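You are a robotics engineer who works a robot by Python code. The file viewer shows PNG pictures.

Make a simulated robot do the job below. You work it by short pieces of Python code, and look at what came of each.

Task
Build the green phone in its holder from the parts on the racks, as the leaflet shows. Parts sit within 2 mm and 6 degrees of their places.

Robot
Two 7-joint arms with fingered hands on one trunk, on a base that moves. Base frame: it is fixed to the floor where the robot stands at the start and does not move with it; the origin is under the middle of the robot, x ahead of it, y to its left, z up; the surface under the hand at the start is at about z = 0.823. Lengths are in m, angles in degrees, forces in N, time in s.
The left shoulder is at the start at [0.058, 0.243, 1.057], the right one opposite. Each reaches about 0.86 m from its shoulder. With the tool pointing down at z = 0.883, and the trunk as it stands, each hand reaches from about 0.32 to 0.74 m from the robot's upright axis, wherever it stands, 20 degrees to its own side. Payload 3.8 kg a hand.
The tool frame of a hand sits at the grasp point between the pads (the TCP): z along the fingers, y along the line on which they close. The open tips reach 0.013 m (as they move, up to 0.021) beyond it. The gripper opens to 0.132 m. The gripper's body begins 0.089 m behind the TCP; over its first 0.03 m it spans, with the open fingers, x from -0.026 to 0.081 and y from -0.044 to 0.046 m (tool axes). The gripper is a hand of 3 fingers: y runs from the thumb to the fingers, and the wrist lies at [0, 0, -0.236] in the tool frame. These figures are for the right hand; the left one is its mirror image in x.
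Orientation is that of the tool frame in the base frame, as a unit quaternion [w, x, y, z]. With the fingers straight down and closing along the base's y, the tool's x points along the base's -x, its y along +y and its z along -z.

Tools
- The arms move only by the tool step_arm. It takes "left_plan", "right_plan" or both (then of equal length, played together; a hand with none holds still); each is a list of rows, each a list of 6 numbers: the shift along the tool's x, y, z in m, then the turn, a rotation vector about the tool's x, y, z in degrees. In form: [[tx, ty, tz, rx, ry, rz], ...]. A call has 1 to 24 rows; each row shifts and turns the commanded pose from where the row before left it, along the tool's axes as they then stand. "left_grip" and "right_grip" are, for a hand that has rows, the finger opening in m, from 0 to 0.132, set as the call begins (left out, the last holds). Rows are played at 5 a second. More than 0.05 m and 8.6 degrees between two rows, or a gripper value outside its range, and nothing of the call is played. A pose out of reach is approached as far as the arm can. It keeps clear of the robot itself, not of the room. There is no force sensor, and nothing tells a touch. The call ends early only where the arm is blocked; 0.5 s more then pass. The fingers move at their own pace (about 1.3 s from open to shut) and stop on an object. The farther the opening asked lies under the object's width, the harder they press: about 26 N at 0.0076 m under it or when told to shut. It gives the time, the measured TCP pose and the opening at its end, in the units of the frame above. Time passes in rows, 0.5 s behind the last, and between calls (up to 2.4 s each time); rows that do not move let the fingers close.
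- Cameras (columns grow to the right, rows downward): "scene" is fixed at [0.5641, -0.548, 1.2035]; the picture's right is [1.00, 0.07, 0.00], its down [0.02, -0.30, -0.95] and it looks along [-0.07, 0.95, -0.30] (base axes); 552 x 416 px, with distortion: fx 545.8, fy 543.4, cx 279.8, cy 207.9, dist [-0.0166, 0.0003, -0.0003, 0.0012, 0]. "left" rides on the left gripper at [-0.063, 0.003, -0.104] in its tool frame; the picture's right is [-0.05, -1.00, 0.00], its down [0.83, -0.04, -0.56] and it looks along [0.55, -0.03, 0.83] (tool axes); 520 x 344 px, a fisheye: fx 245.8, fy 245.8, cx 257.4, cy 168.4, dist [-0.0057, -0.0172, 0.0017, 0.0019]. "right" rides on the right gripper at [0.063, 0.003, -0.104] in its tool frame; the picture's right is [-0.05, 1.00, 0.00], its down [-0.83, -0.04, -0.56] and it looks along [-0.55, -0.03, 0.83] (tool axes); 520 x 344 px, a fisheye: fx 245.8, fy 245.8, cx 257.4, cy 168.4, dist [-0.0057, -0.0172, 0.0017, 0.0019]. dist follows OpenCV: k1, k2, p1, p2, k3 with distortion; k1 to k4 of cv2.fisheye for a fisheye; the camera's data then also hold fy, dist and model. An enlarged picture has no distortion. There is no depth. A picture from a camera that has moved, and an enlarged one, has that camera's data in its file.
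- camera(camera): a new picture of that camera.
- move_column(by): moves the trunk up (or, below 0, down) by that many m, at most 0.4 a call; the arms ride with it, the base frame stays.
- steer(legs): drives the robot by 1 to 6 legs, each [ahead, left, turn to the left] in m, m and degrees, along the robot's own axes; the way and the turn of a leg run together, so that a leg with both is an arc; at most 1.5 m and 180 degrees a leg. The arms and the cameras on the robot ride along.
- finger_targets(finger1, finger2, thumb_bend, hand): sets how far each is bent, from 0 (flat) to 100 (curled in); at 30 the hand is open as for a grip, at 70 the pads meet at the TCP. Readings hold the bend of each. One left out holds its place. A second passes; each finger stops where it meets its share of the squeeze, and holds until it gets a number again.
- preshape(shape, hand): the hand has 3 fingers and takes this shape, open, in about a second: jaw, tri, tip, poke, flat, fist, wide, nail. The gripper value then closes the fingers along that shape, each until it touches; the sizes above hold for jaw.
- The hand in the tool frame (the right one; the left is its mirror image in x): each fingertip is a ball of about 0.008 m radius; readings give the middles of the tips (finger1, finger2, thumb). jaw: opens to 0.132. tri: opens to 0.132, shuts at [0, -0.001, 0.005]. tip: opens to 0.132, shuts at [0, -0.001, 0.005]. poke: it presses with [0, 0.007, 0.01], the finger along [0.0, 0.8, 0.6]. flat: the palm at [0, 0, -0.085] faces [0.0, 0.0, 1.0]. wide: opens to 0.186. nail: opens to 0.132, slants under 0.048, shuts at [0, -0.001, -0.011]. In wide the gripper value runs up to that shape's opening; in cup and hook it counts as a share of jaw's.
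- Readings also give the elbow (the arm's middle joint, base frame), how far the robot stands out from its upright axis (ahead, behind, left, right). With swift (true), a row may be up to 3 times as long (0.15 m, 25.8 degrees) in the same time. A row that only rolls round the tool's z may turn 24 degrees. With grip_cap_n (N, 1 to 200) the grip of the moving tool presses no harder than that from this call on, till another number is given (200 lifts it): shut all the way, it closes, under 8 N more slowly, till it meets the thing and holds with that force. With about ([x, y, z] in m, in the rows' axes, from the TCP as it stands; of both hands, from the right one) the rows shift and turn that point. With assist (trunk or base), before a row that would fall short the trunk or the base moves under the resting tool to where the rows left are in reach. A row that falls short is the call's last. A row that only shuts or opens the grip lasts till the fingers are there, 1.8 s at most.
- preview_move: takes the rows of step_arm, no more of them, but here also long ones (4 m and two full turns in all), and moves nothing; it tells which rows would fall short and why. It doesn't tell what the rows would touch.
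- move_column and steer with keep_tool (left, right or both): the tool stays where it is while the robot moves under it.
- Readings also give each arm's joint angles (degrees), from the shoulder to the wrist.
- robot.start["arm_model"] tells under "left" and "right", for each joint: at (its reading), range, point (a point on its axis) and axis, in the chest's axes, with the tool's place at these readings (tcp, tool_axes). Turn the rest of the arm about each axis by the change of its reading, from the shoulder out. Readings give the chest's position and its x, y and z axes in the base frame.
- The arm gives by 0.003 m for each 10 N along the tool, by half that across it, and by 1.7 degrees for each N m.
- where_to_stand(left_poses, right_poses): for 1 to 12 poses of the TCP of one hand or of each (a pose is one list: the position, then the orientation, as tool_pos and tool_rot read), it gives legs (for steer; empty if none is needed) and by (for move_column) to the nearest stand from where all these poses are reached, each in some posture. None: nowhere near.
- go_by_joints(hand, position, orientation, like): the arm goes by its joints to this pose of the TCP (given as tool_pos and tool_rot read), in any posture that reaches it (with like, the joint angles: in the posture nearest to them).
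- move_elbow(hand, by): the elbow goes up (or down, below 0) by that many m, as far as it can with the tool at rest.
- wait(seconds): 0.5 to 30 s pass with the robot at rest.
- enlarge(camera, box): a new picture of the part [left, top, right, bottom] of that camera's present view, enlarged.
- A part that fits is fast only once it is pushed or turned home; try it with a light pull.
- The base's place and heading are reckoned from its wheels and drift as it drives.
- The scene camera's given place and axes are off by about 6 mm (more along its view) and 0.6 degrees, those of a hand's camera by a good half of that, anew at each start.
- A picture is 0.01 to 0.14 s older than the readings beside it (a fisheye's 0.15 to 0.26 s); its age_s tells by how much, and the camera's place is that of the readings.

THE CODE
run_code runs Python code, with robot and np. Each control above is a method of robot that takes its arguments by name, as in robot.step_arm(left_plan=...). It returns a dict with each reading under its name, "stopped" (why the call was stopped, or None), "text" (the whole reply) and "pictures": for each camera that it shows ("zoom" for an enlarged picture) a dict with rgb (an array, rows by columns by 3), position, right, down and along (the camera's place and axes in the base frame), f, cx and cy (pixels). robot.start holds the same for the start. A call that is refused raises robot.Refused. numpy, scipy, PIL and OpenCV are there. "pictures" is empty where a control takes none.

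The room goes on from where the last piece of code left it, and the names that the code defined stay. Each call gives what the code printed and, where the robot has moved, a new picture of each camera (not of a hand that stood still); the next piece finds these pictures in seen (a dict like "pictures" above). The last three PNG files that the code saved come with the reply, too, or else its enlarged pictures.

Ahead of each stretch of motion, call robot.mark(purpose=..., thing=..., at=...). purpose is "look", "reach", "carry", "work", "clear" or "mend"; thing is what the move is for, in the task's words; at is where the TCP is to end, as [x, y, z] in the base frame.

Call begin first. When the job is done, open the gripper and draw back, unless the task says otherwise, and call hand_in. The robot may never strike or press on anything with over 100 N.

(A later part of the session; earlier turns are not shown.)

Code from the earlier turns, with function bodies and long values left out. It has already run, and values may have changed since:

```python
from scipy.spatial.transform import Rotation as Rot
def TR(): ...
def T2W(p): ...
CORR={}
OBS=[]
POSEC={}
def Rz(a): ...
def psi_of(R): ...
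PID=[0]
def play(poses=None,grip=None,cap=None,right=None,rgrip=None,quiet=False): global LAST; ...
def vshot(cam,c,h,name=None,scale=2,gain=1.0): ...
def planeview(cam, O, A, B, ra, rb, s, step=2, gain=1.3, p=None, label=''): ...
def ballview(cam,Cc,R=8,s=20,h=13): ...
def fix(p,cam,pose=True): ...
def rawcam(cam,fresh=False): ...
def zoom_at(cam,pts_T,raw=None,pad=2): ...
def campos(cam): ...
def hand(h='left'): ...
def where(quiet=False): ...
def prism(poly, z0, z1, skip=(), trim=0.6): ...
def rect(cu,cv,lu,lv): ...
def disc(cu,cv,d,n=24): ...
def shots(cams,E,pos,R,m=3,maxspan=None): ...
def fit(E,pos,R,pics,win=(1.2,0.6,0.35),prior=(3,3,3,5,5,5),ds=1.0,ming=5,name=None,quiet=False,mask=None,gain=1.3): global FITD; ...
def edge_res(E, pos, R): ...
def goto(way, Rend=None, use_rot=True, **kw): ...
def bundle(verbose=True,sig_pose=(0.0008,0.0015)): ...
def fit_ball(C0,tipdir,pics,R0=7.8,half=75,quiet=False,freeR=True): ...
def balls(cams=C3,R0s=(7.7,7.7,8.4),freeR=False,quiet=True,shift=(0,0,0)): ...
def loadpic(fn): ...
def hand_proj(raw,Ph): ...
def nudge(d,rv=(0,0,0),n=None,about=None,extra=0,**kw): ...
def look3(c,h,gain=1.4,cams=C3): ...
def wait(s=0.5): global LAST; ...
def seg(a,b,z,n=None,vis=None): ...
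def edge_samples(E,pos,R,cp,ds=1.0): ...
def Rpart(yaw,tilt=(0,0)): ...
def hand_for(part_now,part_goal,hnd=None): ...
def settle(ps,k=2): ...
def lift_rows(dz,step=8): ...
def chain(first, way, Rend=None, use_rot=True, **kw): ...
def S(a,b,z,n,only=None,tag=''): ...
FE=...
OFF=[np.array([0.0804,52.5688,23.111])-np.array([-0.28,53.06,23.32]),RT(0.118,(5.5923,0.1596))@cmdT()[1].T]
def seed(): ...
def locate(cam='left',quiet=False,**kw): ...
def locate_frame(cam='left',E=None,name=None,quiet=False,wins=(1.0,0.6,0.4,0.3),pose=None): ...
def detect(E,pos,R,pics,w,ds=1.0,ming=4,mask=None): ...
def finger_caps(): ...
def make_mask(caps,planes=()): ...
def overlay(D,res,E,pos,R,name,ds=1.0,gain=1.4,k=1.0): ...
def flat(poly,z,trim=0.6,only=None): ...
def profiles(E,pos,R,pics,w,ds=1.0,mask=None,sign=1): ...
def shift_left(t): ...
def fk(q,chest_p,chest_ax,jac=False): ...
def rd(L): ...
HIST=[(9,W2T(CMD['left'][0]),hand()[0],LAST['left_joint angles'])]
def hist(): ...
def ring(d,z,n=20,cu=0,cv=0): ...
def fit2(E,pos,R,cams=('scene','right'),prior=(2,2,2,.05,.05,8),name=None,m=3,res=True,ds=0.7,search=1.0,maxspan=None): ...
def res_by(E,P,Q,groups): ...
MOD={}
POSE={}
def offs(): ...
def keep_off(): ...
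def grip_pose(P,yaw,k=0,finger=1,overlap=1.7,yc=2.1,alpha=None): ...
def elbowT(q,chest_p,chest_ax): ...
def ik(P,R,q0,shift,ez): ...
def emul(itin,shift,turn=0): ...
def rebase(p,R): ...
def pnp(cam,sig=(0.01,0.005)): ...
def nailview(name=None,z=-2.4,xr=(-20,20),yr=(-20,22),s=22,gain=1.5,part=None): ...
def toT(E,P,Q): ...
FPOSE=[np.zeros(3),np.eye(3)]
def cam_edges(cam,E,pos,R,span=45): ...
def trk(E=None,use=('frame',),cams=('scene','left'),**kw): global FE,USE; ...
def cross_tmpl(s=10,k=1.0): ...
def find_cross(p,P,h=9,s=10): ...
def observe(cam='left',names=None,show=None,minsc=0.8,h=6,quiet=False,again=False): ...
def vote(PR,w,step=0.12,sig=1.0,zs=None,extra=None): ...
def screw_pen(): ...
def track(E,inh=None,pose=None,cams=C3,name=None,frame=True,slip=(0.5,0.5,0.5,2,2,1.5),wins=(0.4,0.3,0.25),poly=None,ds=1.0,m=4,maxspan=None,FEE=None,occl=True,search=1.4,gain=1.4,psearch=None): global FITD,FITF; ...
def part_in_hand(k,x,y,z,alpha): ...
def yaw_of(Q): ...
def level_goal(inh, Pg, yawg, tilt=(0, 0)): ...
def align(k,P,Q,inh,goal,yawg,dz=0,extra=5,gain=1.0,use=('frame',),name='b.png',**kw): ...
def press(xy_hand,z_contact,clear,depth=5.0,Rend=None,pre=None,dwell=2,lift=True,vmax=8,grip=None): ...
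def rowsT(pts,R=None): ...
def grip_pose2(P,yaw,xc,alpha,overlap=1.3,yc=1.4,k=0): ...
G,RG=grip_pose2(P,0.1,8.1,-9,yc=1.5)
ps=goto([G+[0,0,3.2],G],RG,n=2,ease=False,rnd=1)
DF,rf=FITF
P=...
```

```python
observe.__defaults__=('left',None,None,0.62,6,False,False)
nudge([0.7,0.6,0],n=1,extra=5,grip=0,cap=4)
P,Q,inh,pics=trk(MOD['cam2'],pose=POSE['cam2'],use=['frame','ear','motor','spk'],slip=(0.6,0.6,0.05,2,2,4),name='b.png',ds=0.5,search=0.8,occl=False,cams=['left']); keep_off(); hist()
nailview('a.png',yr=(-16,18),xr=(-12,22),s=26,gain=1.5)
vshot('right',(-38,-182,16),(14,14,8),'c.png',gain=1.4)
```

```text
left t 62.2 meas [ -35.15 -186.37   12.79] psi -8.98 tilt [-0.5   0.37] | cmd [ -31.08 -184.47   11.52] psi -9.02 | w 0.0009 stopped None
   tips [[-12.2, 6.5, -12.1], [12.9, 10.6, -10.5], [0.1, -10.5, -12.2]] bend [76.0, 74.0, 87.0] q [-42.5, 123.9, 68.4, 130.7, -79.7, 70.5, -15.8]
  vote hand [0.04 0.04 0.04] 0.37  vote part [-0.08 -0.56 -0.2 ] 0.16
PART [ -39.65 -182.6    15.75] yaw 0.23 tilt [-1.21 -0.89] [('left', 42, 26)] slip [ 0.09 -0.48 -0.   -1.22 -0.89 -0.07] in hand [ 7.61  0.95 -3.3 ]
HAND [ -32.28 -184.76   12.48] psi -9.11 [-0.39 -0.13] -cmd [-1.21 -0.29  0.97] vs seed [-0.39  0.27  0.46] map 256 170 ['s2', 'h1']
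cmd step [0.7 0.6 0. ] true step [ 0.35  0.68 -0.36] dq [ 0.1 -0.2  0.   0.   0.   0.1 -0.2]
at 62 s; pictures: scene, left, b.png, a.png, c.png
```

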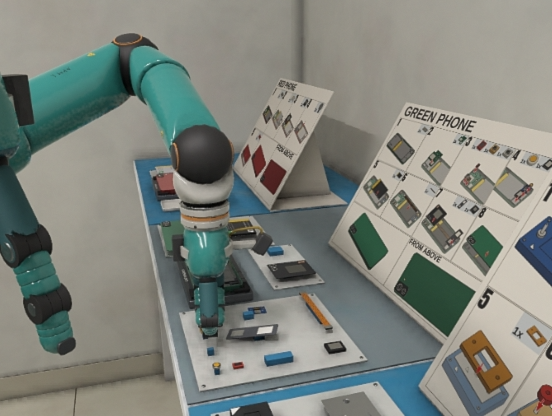

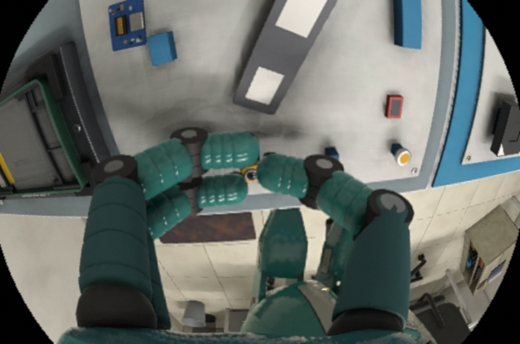

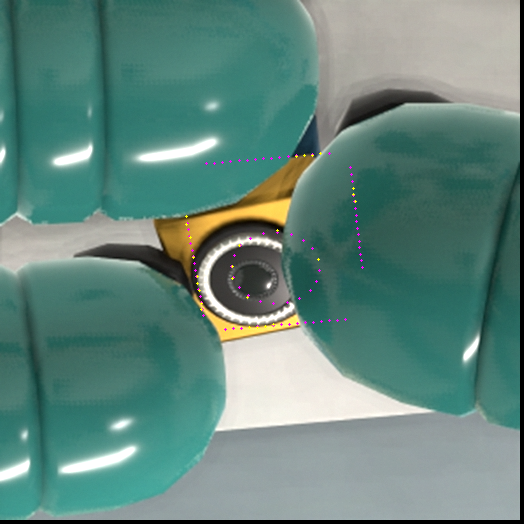

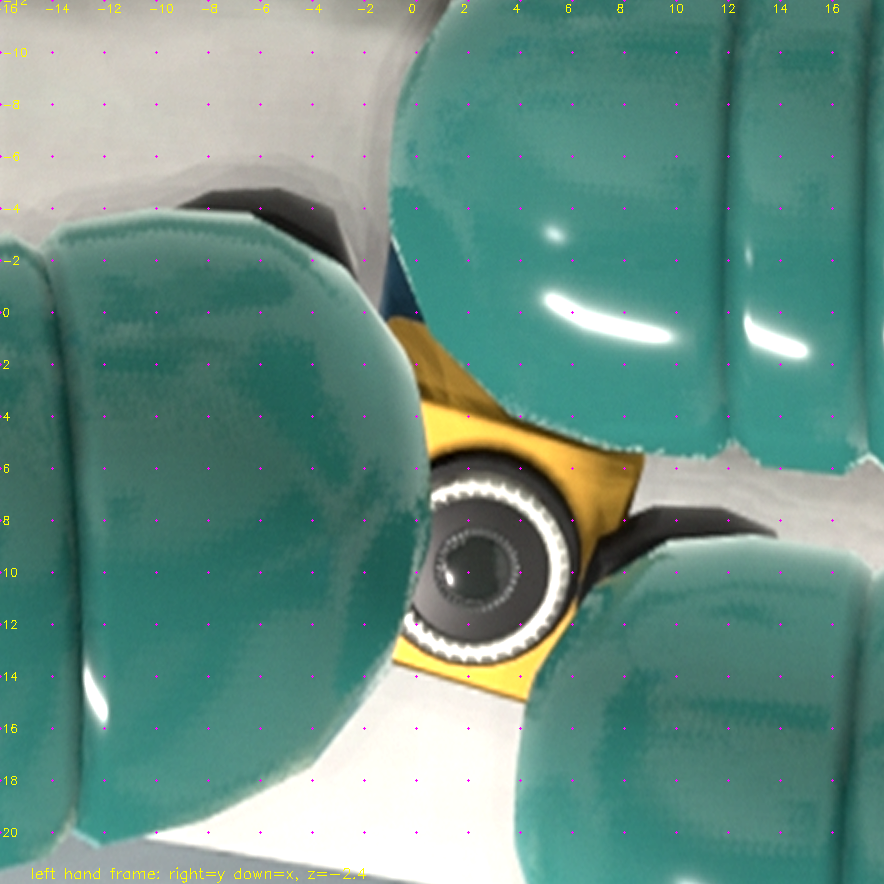

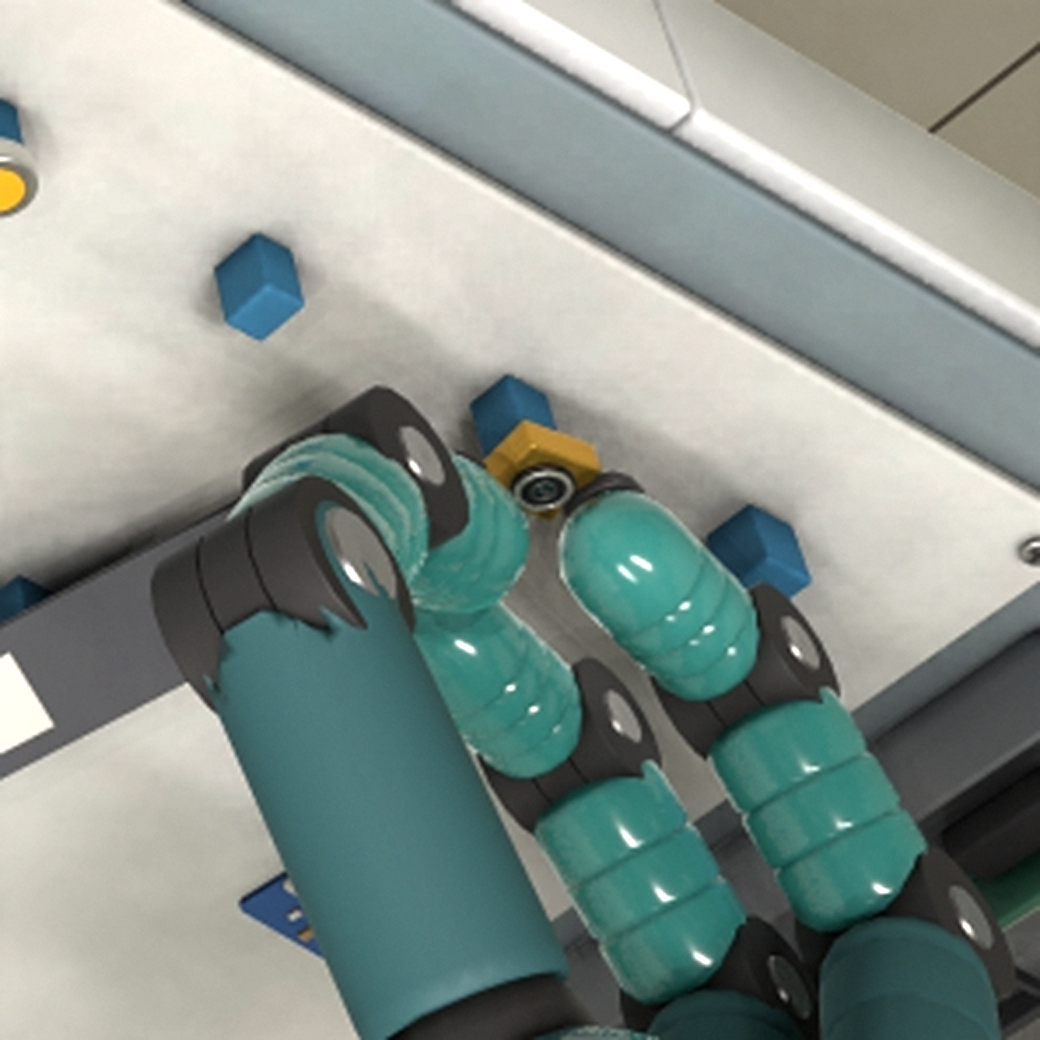

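```python
robot.mark(purpose='carry',thing='gold camera',at=T2W([-19,54,19.6]).tolist())
play(settle(lift_rows(18,7),2),quiet=True)
trk(use=['frame','ear','motor','spk'],search=1.0); keep_off()
nailview('a.png',yr=(-10,14),xr=(-4,20),s=36,gain=1.4,z=-3.7)
p,R=hand()
vshot('right',p+R@np.array([8.5,2,-3]),(12,12,8),'c.png',gain=1.4)
vshot('scene',p+R@np.array([8.5,2,-3]),(12,12,8),'b.png',gain=1.4)
print([ (e['a'].round(2),e['z1']) for e in MOD['cam2'][3:6]])
```

```text
HAND [ -31.82 -184.52   29.85] psi -9.08 [-0.37  0.11] -cmd [-0.74 -0.05  0.33] vs seed [ 0.47  0.24 -0.63] map 534 324 ['s2', 'b1', 'h1']
[(array([-4.2, -5.2]), 0), (array([2.78, 0.3 ]), 0.9), (array([2.55, 1.14]), 0.9)]
at 64 s; pictures: scene, left, a.png, c.png, b.png
```

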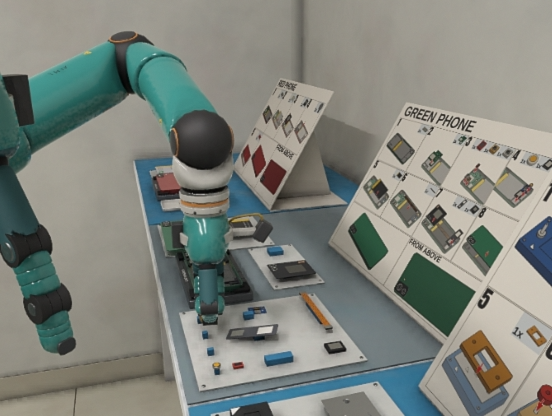

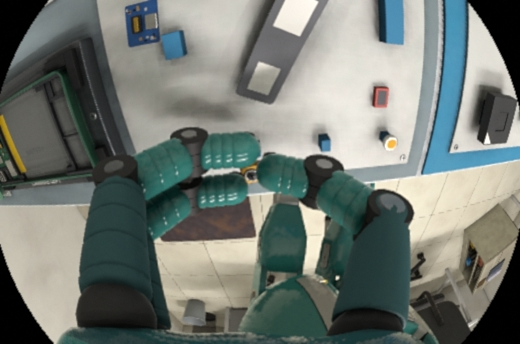

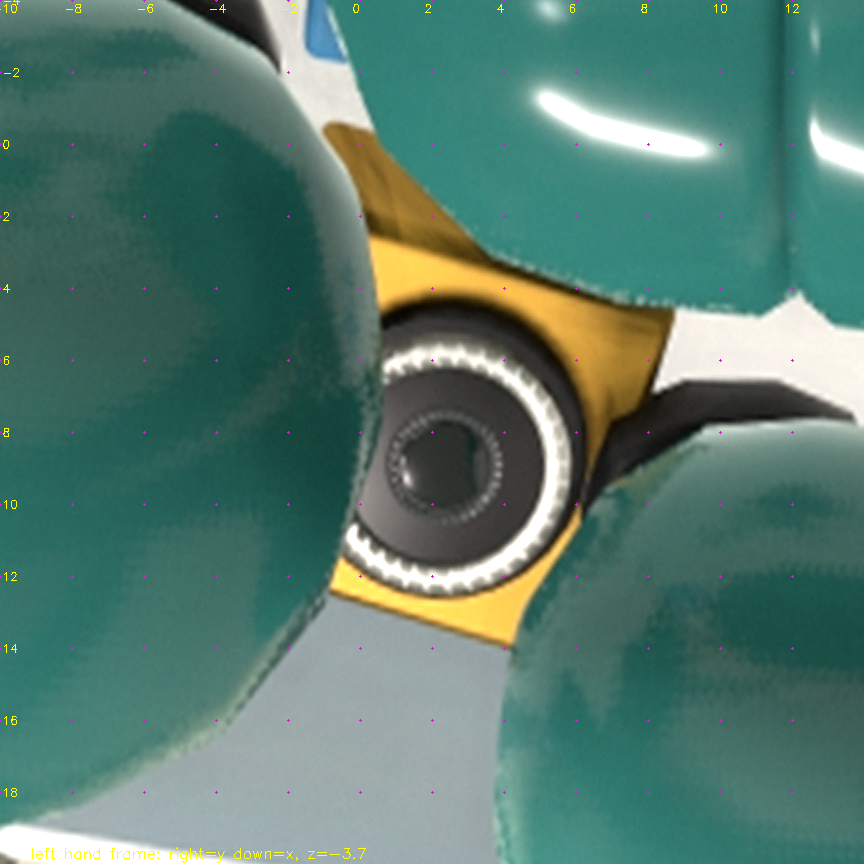

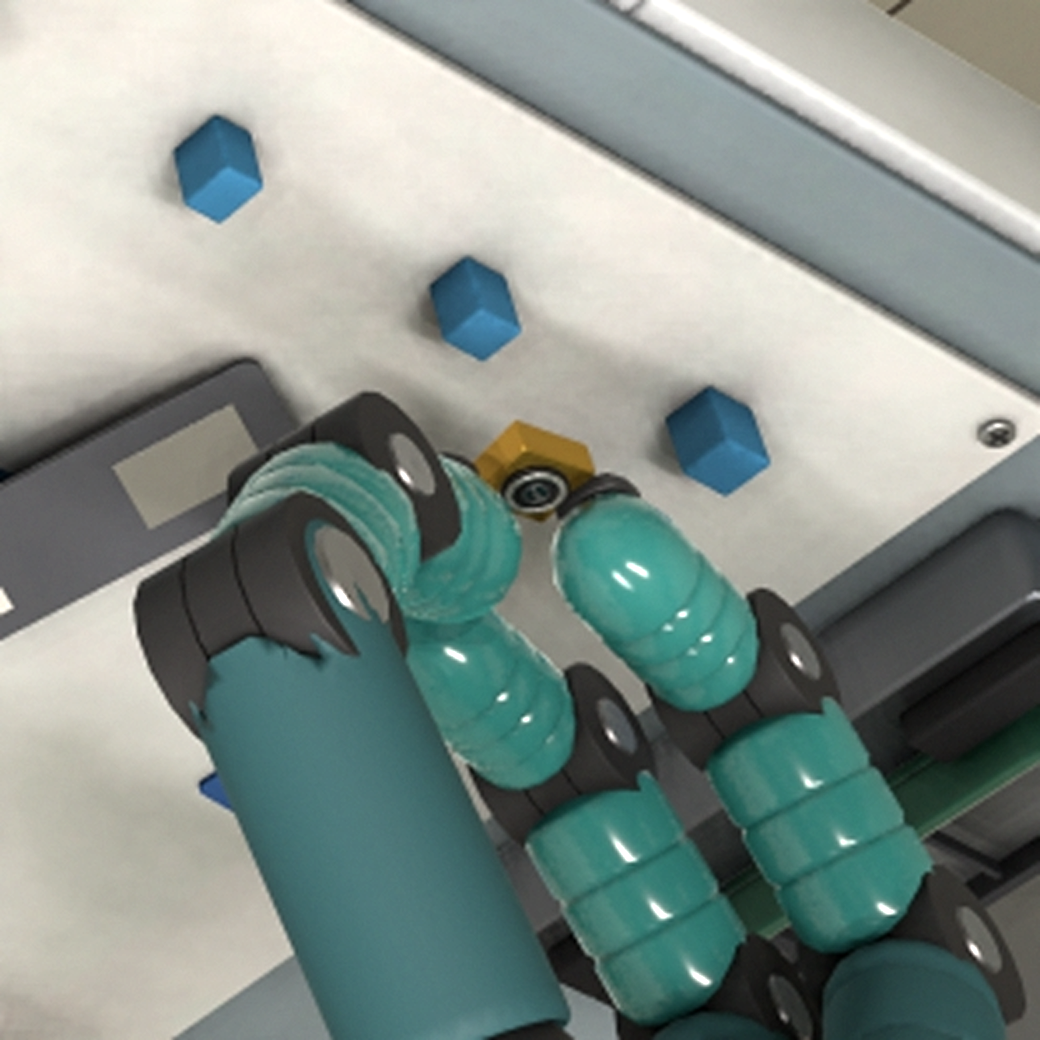

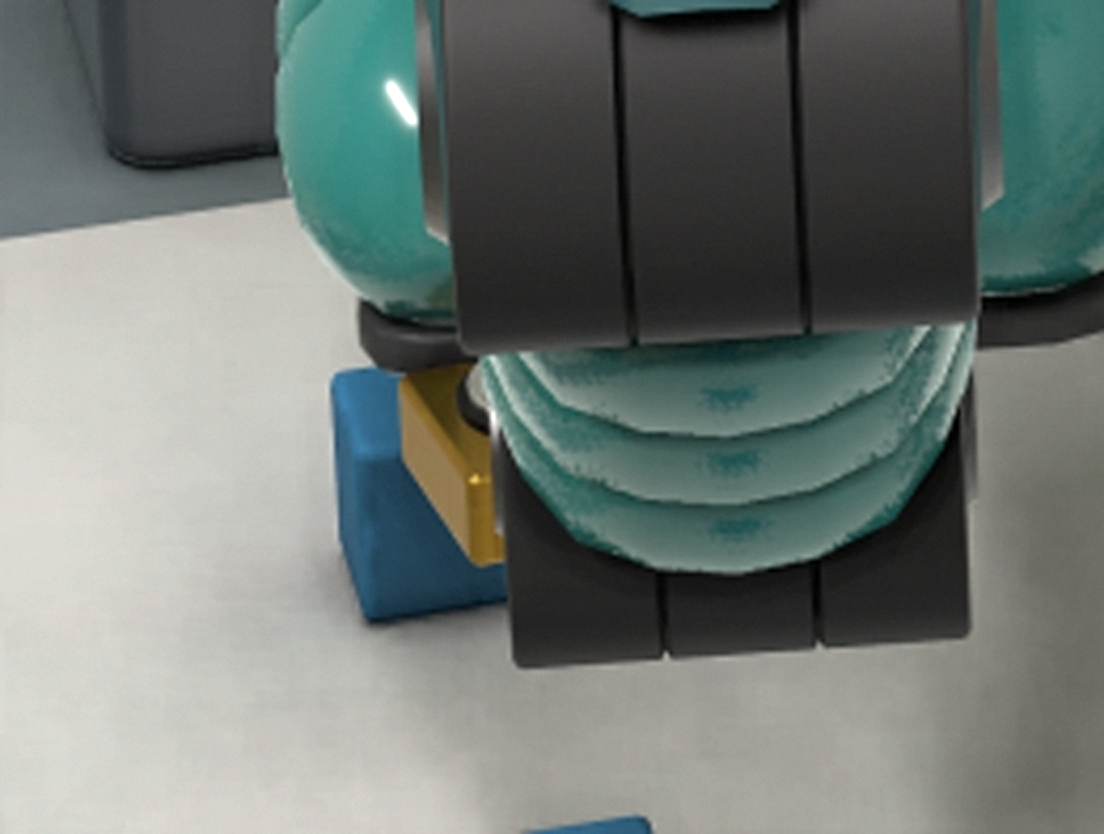

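```python
def seg_l(a,b,z,n,only): return S(a,b,z,n,only=only)
E2=[S((-5.2,-1.2),(-5.2,3.0),0,(-1,0,0),only='left'),S((5.1,-3.3),(5.1,-0.5),-0.05,(1,0,0),only='left'),S((4.6,5.2),(2.8,5.2),0,(0,1,0),only='left'),
    S((-5.2,-4.4),(-5.2,4.4),-3.9,(-1,0,0),only='scene'),S((-5.12,-4.4),(-5.12,4.4),-0.08,(-1,0,0),only='scene'),
    S((-5.2,-4.4),(-5.2,4.4),-3.9,(-1,0,0),only='right'),S((-4.4,-5.2),(3,-5.2),-3.9,(0,-1,0),only='right')]
```

```text
at 64 s; pictures: none, as the robot has not moved
```

```python
def sg(a,b,z,n): return seg(a,b,z,n)
E2=[sg((-5.2,-1.2),(-5.2,3.2),0,(-1,0)),sg((5.1,-3.3),(5.1,-0.5),-0.05,(1,0)),sg((4.6,5.2),(2.8,5.2),0,(0,1))]
rg=[e for e in ring(6.85,0.9,24) if (e['a'][1]+e['b'][1])/2>-1.6]+[e for e in ring(5.6,0.9,20) if (e['a'][1]+e['b'][1])/2>-1.3]
MOD['cam2h']=E2+rg
p,R=hand()
inh=(np.array([8.35,2.3,-3.4]),R.T@Rz(psi_of(R)+16.5))
P,Q,inh,pics=trk(MOD['cam2h'],inh=inh,use=['frame','ear','motor','spk'],cams=['left'],slip=(0.6,0.6,0.02,2,2,4),name='b.png',ds=0.4,search=0.5,occl=False)
```

```text
  vote part [-0.5   0.1  -0.38] 0.48
PART [ -39.75 -180.74   33.26] yaw 4.71 tilt [ 0.66 -2.73] [('left', 48, 45)] slip [-0.08  0.16  0.    0.72 -2.78 -2.7 ] in hand [ 8.46  2.44 -3.4 ]
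HAND [ -31.79 -184.5    29.86] psi -9.08 [-0.37  0.17] -cmd [-0.72 -0.03  0.34] vs seed [0.03 0.02 0.01] map 535 333 ['s2', 'b1', 'h1']
at 64 s; pictures: b.png
```

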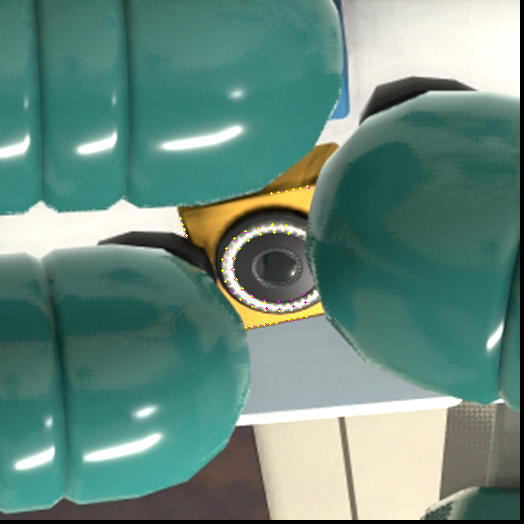

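```python
def cam_of(cp): return 'scene' if cp[1]<-700 else ('right' if cp[0]<-110 and cp[1]<-250 else 'left')
def edge_samples(E,pos,R,cp,ds=1.0):
    A=[];Tn=[];I=[]; cam=cam_of(cp)
    for i,e in enumerate(E):
        if 'cams' in e and cam not in e['cams']: continue
        L=np.linalg.norm(e['b']-e['a']); mid=np.r_[(e['a']+e['b'])/2,e['z1']]
        facing=(R@e['n'])@(cp-(pos+R@mid))>0
        if e.get('only')==1 and not facing: continue
        if e.get('only')==-1 and facing: continue
        z=e['z0'] if facing else e['z1']
        n=max(1,int(L/ds))
        for t in (np.arange(n)+.5)/n:
            A.append(np.r_[e['a']+(e['b']-e['a'])*t,z]); Tn.append([-e['n'][1],e['n'][0],0]); I.append(i)
    return np.array(A),np.array(Tn),np.array(I)
def only(E,*cams): return [dict(e,cams=cams) for e in E]
print(campos('right'),campos('scene'),campos('left'))
Es=[sg((-5.2,-4.4),(-5.2,4.4),-3.9,(-1,0)),sg((-5.12,-4.4),(-5.12,4.0),-0.08,(-1,0)),sg((-4.8,-5.2),(-3.9,-5.2),-3.9,(0,-1)),sg((-4.8,-5.12),(-3.9,-5.12),-0.08,(0,-1))]
Er=[sg((-5.2,-4.4),(-5.2,4.4),-3.9,(-1,0)),sg((-4.4,-5.2),(2.5,-5.2),-3.9,(0,-1))]+ring(5.6,0.9,16)
EE=only(MOD['cam2h'],'left')+only(Es,'scene')+only(Er,'right')
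locate('right')
P,Q,inh2,pics=trk(EE,inh=inh,use=['frame','ear','motor','spk'],cams=['left','scene','right'],slip=(0.6,0.6,0.8,3,3,4),name='b.png',ds=0.4,search=0.8,occl=False)
```

```text
[-268.6452 -504.8407  329.7301] [-125.0368 -817.9783  386.2098] [  31.3767 -190.3304  134.1165]
right no screws seen
  vote part [0.04 0.04 0.04] 0.33
PART [ -39.72 -180.77   33.25] yaw 4.23 tilt [ 2.71 -3.03] [('left', 47, 41), ('scene', 30, 19), ('right', 23, 8)] slip [ 0.02 -0.02 -0.01  2.08 -0.28 -0.38] in hand [ 8.43  2.42 -3.39]
HAND [ -31.79 -184.52   29.86] psi -9.07 [-0.37  0.16] -cmd [-0.71 -0.05  0.34] vs seed [0.03 0.01 0.01] map 533 329 ['s2', 'b1', 'h1']
at 64 s; pictures: b.png
```

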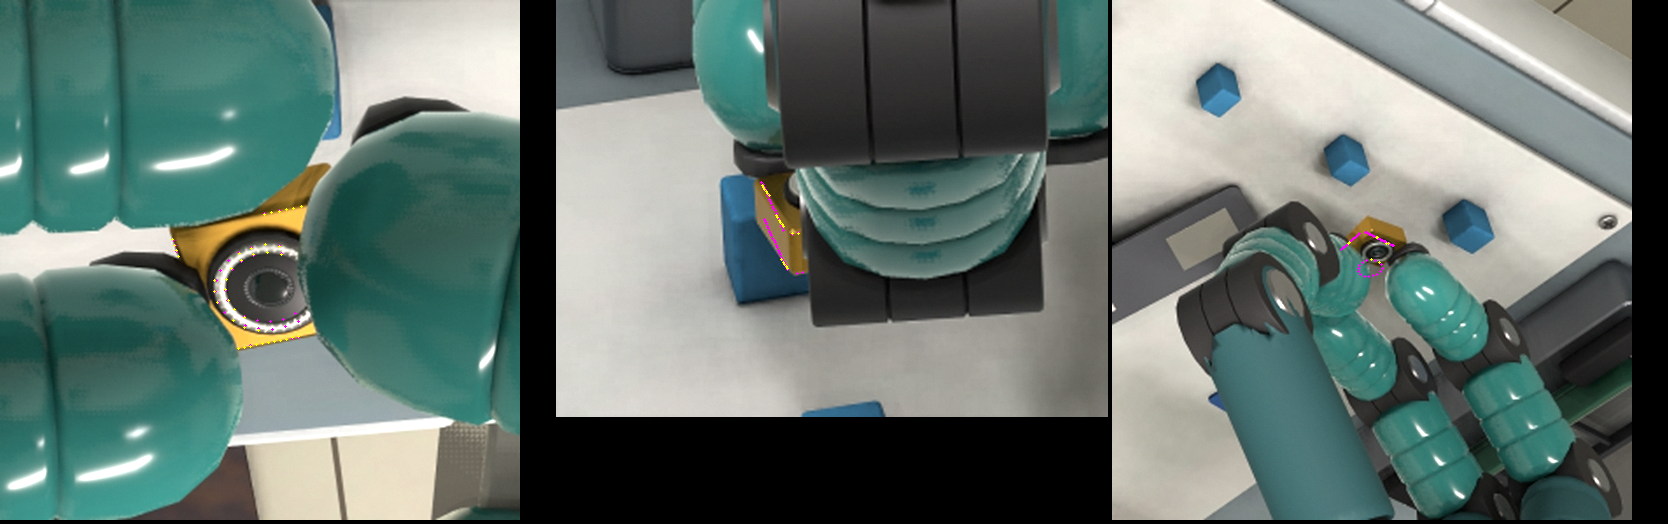

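```python
observe('right',h=12,again=True,show='a.png',minsc=0.6)
locate('right')
print(rawcam('right')['f'])
```

```text
right [('s1', [-5.0, -3.0]), ('s2', [-4.51, -1.94]), ('s3', [-5.62, -1.62]), ('s4', [-6.29, -2.73]), ('m2', [-6.68, -3.1])]
right located by ['s1', 's2', 's3', 's4', 'm2'] res [0.02 0.02 0.02 0.04 0.02] vs seed [ 0.08  0.06 -0.12] [-0.71  2.92  0.67]
245.8
at 64 s; pictures: a.png
```

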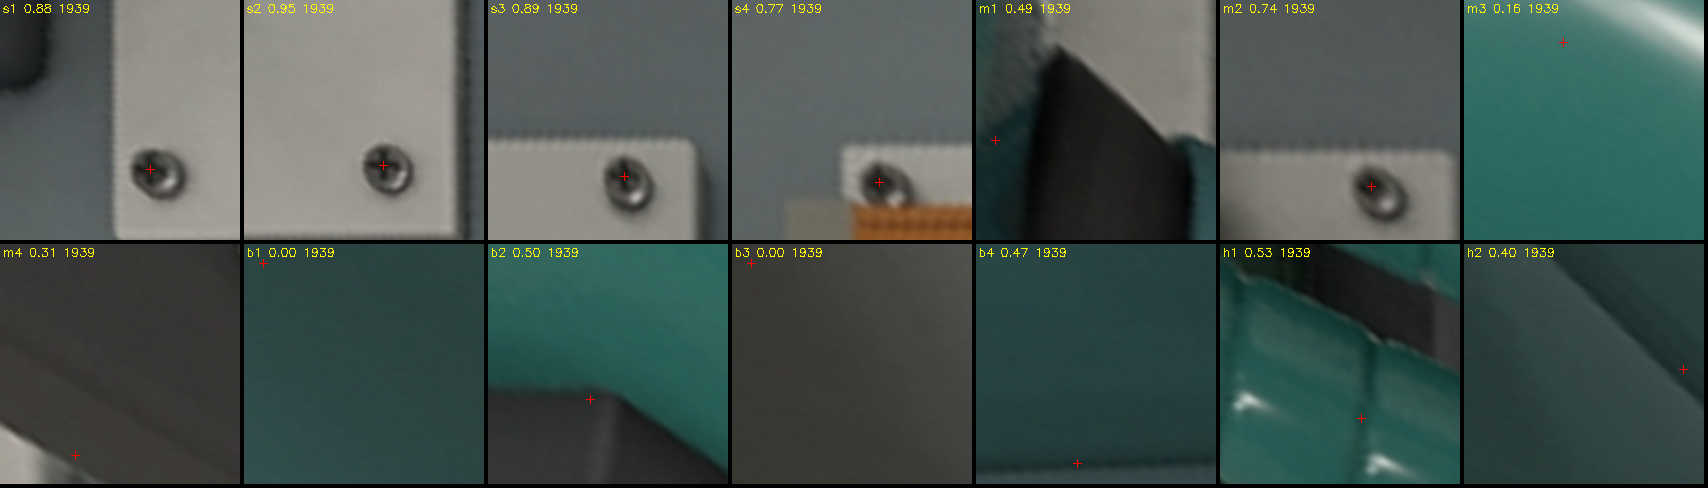

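```python
e=POSEC[('right',PID[0])].copy()
CORR['right']=(CORR['right'][0]+e[:3],CORR['right'][1]+e[3:]); POSEC[('right',PID[0])]=np.zeros(6)
locate('right')
P,Q,inh2,pics=trk(EE,inh=inh,use=['frame','ear','motor','spk'],cams=['left','scene','right'],slip=(0.6,0.6,0.8,3,3,4),name='b.png',ds=0.4,search=0.8,occl=False)
print('alpha',yaw_of(Q)-psi_of(hand()[1]))
```

```text
right located by ['s1', 's2', 's3', 's4', 'm2'] res [0.02 0.02 0.02 0.04 0.02] vs seed [-0. -0. -0.] [-0.02  0.01  0.01]
  vote part [ 0.04 -0.08  0.04] 0.49
PART [ -39.89 -180.81   33.14] yaw 6.82 tilt [-2.71 -2.11] [('left', 50, 39), ('scene', 34, 34), ('right', 53, 38)] slip [-0.13 -0.06 -0.11 -3.45  0.67  1.98] in hand [ 8.58  2.37 -3.29]
HAND [ -31.8  -184.52   29.86] psi -9.08 [-0.37  0.16] -cmd [-0.73 -0.05  0.34] vs seed [0.02 0.   0.01] map 532 337 ['s2', 'b1', 'h1']
alpha 15.898898560132253
at 64 s; pictures: b.png
```

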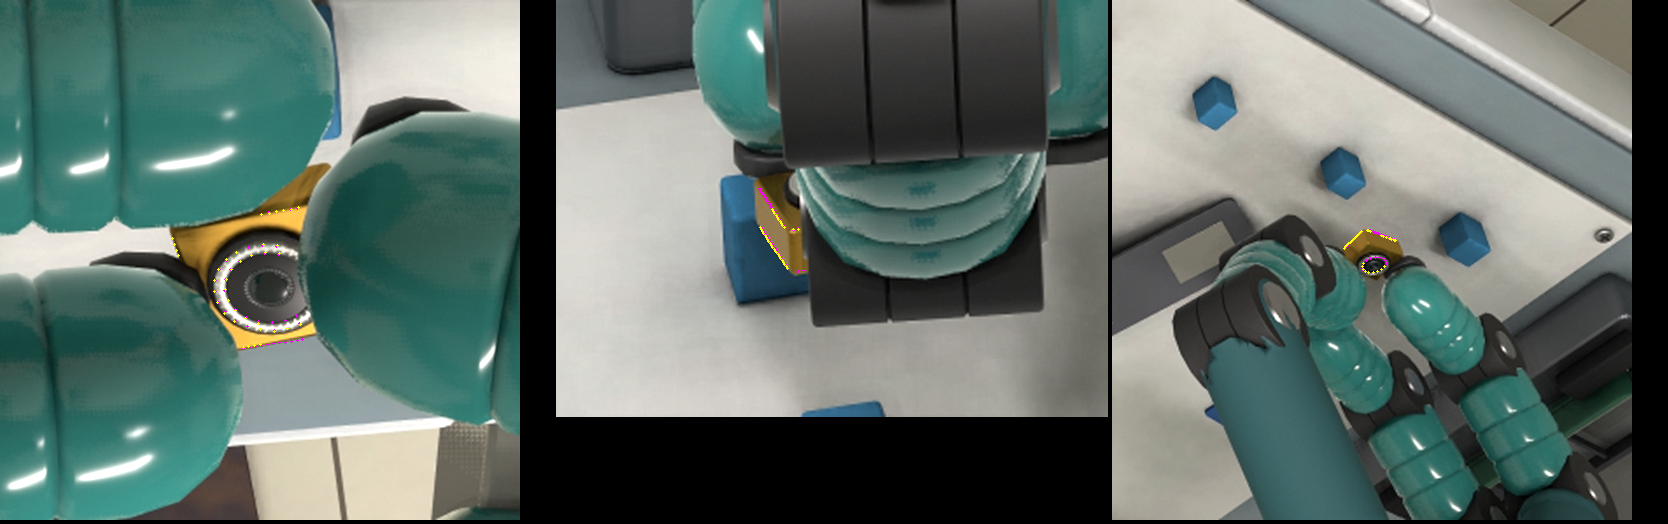

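```python
inh=inh2
G,RG=level_goal(inh,[-26.6,57.3,25.8],0.07)
print(G,psi_of(RG))
robot.mark(purpose='carry',thing='gold camera',at=T2W(G-[0,0,3]).tolist())
ps=goto([[-31,-170,33],[G[0],G[1]-8,32],G+[0,0,4]],RG,vmax=36,rnd=8,rot_span=(0.1,0.8))
ps=chain(ps,[G],n=2)
print(len(ps)); play(settle(ps,5),quiet=True)
locate('left'); keep_off()
P,Q,inh3,pics=trk(MOD['cam2h'],inh=inh,cams=['left'],slip=(0.3,0.3,0.02,1,1,1.5),name='b.png',ds=0.4,search=1.2,psearch=0.3,occl=False); keep_off(); hist()
vshot('scene',P,(14,14,8),'a.png',gain=1.4)
```

```text
[-18.9911  52.6861  22.5147] -15.817945725618674
11
left located by ['s1', 'h2'] res [0.01 0.01] vs seed [ 0.04 -0.03  1.19] [-0.53  2.19 -0.4 ]
  vote hand [-0. -0. -0.] 0.12  vote part [ 0.18 -0.06  0.18] 0.52
PART [-28.1   57.89  27.64] yaw 0.87 tilt [-1.3  -1.81] [('left', 51, 43)] slip [ 0.06  0.    0.    0.53  0.31 -0.13] in hand [ 8.52  2.38 -3.29]
HAND [-20.46  53.45  24.31] psi -14.84 [ 0.73 -0.11] -cmd [-2.21  0.71  2.13] vs seed [ 0.02 -0.18  0.2 ] map 316 183 ['s1', 'h2']
cmd step [ 12.83 237.21  10.66] true step [ 11.82 238.21  11.82] dq [ -4.1 -39.5   1.5  -7.8  -3.6  13.7 -51. ]
at 67 s; pictures: scene, left, b.png, a.png
```

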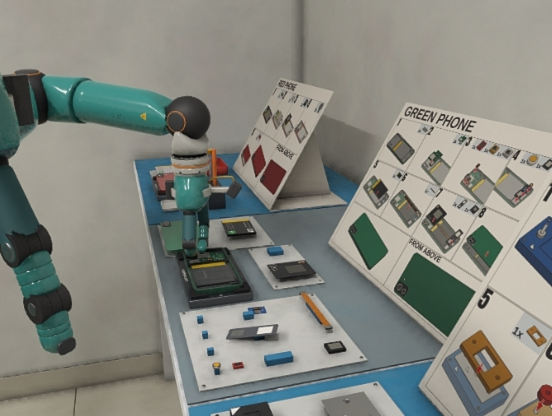

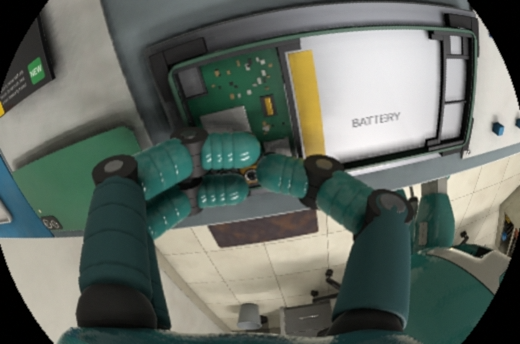

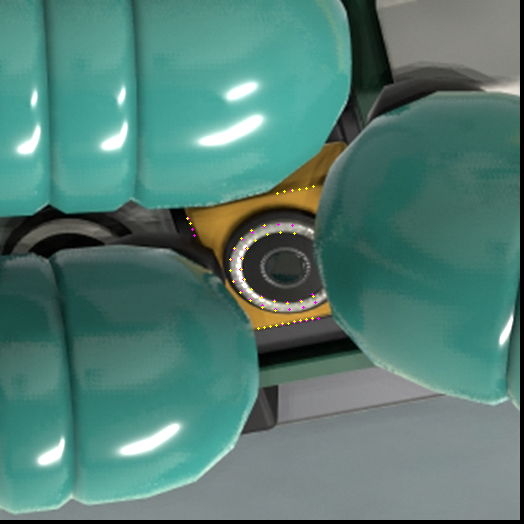

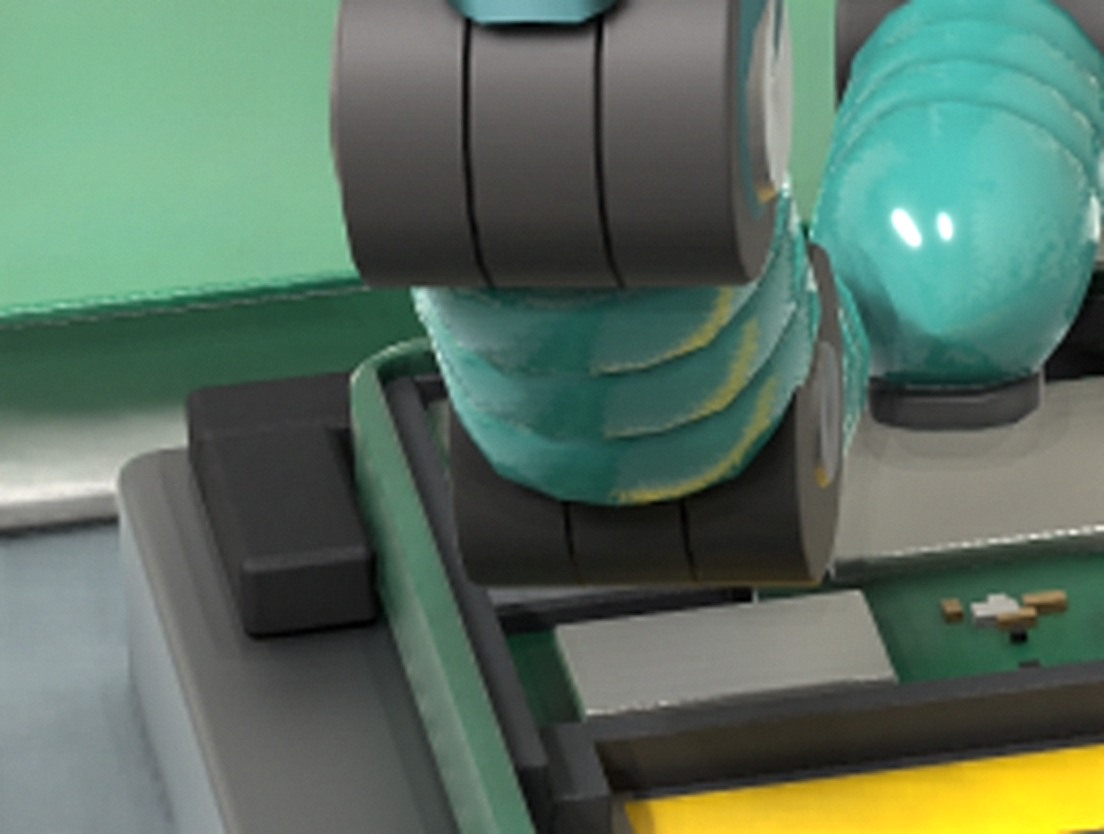

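```python
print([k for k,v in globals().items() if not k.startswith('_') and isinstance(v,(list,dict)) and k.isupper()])
observe('left',again=True,show='a.png',minsc=0.62)
def showmap(name='c.png',n=6):
    DF,rf=FITF; o=np.argsort([-len(r) for r in rf])[:n]
    overlay([DF[i] for i in o],[rf[i] for i in o],FE,*FPOSE,name,1.0,gain=1.5)
    for d,r in zip(DF,rf): print(np.mean(d[1],0).round(0),len(r),'med',np.median(r).round(2),'mad',np.median(np.abs(r)).round(2))
P,Q,inh3,pics=trk(MOD['cam2h'],inh=inh,cams=['left'],slip=(0.3,0.3,0.02,1,1,1.5),ds=0.4,search=1.2,psearch=0.3,occl=False); showmap()
```

```text
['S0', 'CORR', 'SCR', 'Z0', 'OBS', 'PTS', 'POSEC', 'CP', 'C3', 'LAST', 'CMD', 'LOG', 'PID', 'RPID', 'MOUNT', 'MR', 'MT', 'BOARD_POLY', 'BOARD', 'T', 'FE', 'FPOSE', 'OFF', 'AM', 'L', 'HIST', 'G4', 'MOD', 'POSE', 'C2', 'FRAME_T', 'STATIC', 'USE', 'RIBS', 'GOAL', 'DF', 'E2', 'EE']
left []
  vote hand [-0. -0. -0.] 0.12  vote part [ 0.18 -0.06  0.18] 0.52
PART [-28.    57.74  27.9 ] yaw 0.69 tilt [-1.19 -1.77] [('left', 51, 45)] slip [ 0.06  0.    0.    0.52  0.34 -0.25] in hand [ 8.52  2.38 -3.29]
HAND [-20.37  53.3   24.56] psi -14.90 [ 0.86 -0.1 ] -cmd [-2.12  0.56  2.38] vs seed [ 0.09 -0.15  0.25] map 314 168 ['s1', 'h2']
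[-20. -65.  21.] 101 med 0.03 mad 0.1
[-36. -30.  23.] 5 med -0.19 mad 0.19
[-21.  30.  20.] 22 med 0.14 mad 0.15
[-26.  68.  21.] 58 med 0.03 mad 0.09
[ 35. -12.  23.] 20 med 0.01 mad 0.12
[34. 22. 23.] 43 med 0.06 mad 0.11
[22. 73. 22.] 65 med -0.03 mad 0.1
at 67 s; pictures: a.png, c.png
```

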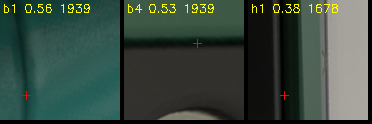

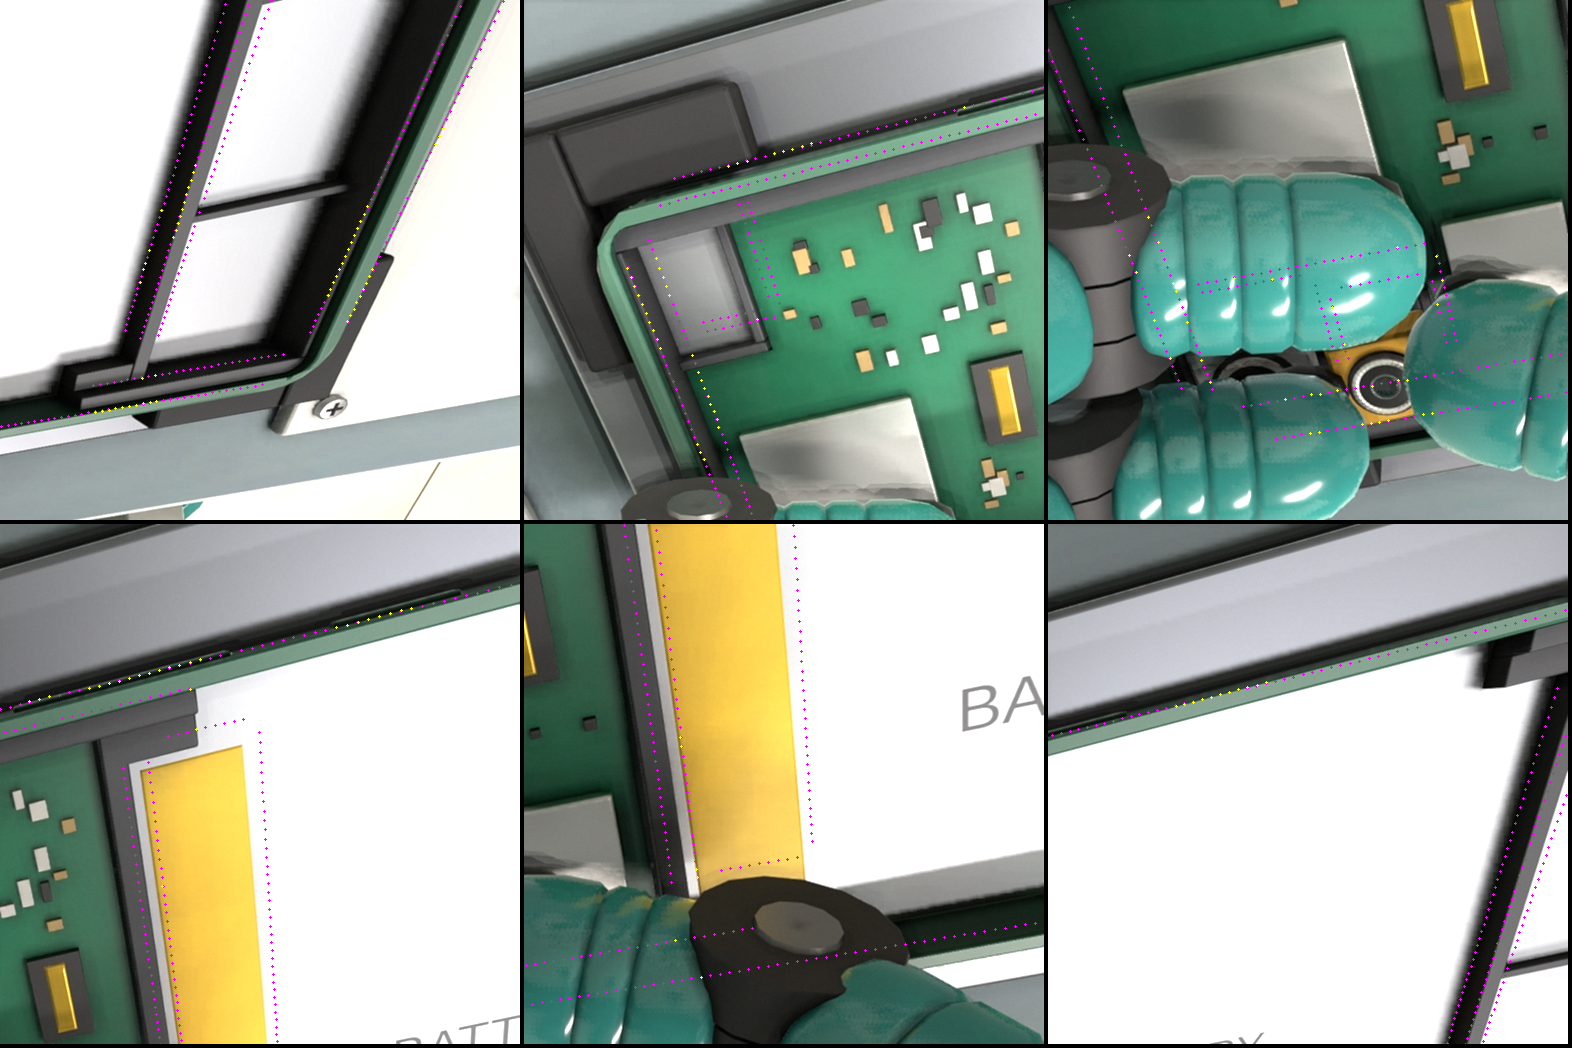

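```python
observe.__defaults__=('left',None,None,0.8,6,False,False)
def drop(*names): OBS[:]=[o for o in OBS if not(o['cam']=='left' and o['pid']==PID[0] and o['name'] in names)]
drop('h2')
OFF[0]=np.array([0.5,-0.5,-0.3]); OFF[1]=Rot.from_rotvec(np.radians([0,0,-0.2])).as_matrix()
for it in range(2):
    trk(search=2.4); keep_off()
P,Q,inh3,pics=trk(MOD['cam2h'],inh=inh,cams=['left'],slip=(0.3,0.3,0.02,1,1,1.5),ds=0.4,search=0.8,psearch=0.3,occl=False); keep_off(); showmap()
```

```text
vote hand [ 0.12 -0.12 -0.12] 0.4
HAND [-17.76  51.87  21.72] psi -15.98 [0.15 0.12] -cmd [ 0.49 -0.87 -0.46] vs seed [-0.01 -0.37 -0.16] map 607 479 ['s1']
  vote hand [0.12 0.   0.  ] 0.42
HAND [-17.78  51.87  21.62] psi -15.97 [0.13 0.18] -cmd [ 0.47 -0.86 -0.56] vs seed [-0.02  0.01 -0.09] map 588 464 ['s1']
  vote hand [ 0.04 -0.08 -0.08] 0.41  vote part [ 0.18 -0.06  0.18] 0.52
PART [-25.34  56.51  24.88] yaw -0.27 tilt [-1.94 -1.36] [('left', 51, 44)] slip [ 0.06  0.    0.    0.53  0.31 -0.18] in hand [ 8.52  2.38 -3.29]
HAND [-17.82  51.88  21.54] psi -15.96 [0.13 0.29] -cmd [ 0.43 -0.86 -0.64] vs seed [-0.04  0.01 -0.08] map 679 506 ['s1']
[-22. -64.  21.] 127 med 0.07 mad 0.11
[-36. -21.  23.] 41 med 0.03 mad 0.03
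[-18.  24.  19.] 92 med -0.01 mad 0.07
[-26.  65.  21.] 77 med 0.02 mad 0.09
[ 35. -20.  23.] 40 med -0.04 mad 0.04
[22. 25. 20.] 148 med 0.05 mad 0.05
[25. 67. 21.] 154 med 0.04 mad 0.05
at 67 s; pictures: c.png
```

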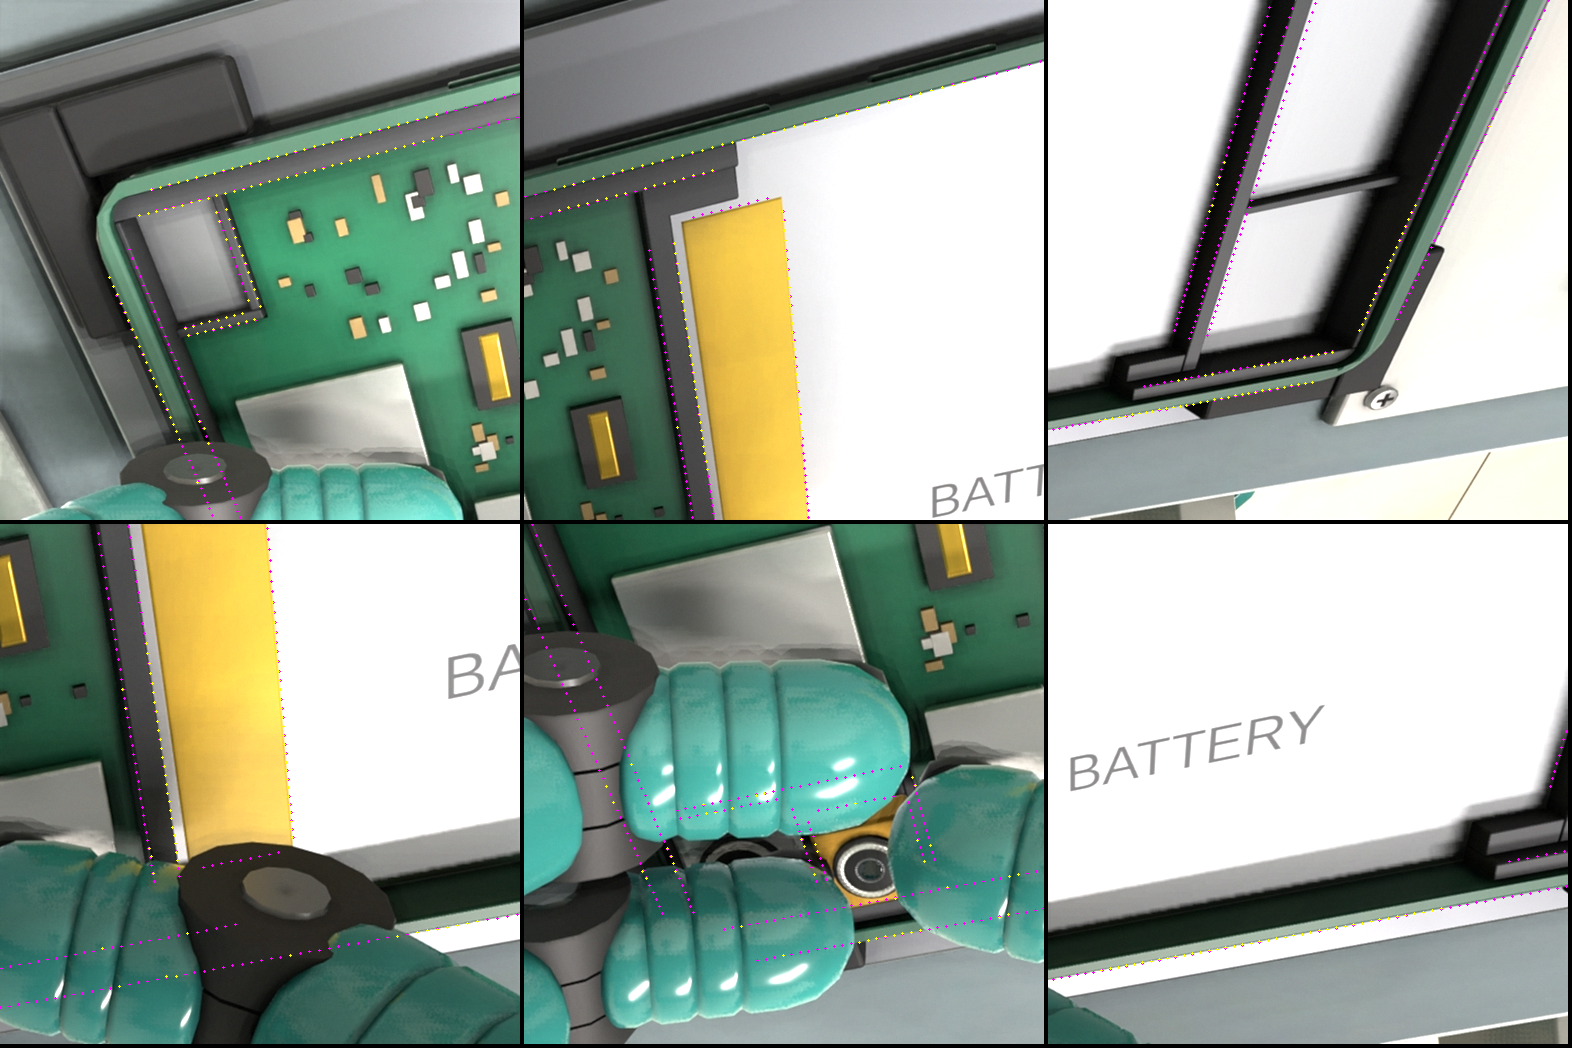

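```python
for it in range(2):
    P,Q,inh3,pics=trk(MOD['cam2h'],inh=inh,cams=['left'],slip=(0.3,0.3,0.02,1,1,1.5),ds=0.4,search=0,occl=False); keep_off()
inh=inh3; HIST.pop(); hist()
P,Q,inh=align('cam2h',P,Q,inh,np.array([-26.92,57.25]),0.07,dz=23.4-P[2],extra=4,ds=0.4,slip=(0.3,0.3,0.02,1,1,1.5))
nailview('a.png',yr=(-14,18),xr=(-8,24),s=28,gain=1.6,z=-3.3)
```

```text
PART [-25.35  56.5   24.83] yaw -0.28 tilt [-1.93 -1.3 ] [('left', 51, 45)] slip [ 0.06  0.    0.    0.53  0.29 -0.19] in hand [ 8.52  2.38 -3.29]
HAND [-17.84  51.88  21.48] psi -15.95 [0.14 0.37] -cmd [ 0.41 -0.86 -0.7 ] vs seed [-0.02 -0.   -0.06] map 684 516 ['s1']
PART [-25.36  56.51  24.83] yaw -0.26 tilt [-1.92 -1.27] [('left', 51, 44)] slip [ 0.06  0.    0.    0.53  0.28 -0.18] in hand [ 8.53  2.38 -3.29]
HAND [-17.84  51.88  21.48] psi -15.95 [0.15 0.41] -cmd [ 0.41 -0.86 -0.7 ] vs seed [-0.    0.01  0.  ] map 685 513 ['s1']
cmd step [ 12.83 237.21  10.66] true step [ 14.45 236.65   9.  ] dq [ -4.1 -39.5   1.5  -7.8  -3.6  13.7 -51. ]
  vote hand [-0.22 -0.34 -0.22] 0.39  vote part [ 0.08 -0.04  0.08] 0.49
PART [-27.28  57.17  22.97] yaw -0.30 tilt [-1.43 -1.69] [('left', 50, 45)] slip [ 0.02  0.01  0.    0.49 -0.32 -0.02] in hand [ 8.51  2.4  -3.29]
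HAND [-19.78  52.53  19.63] psi -15.95 [0.15 0.31] -cmd [ 0.03 -0.95 -1.12] vs seed [-0.38 -0.1  -0.42] map 678 524 ['s1']
cmd step [-1.56  0.74 -1.43] true step [-1.94  0.64 -1.85] dq [ 0.  -0.4 -0.2  0.4 -0.2 -0.1  0. ]
   off goal [-0.36 -0.08] yaw -0.37
at 68 s; pictures: scene, b.png, a.png
```

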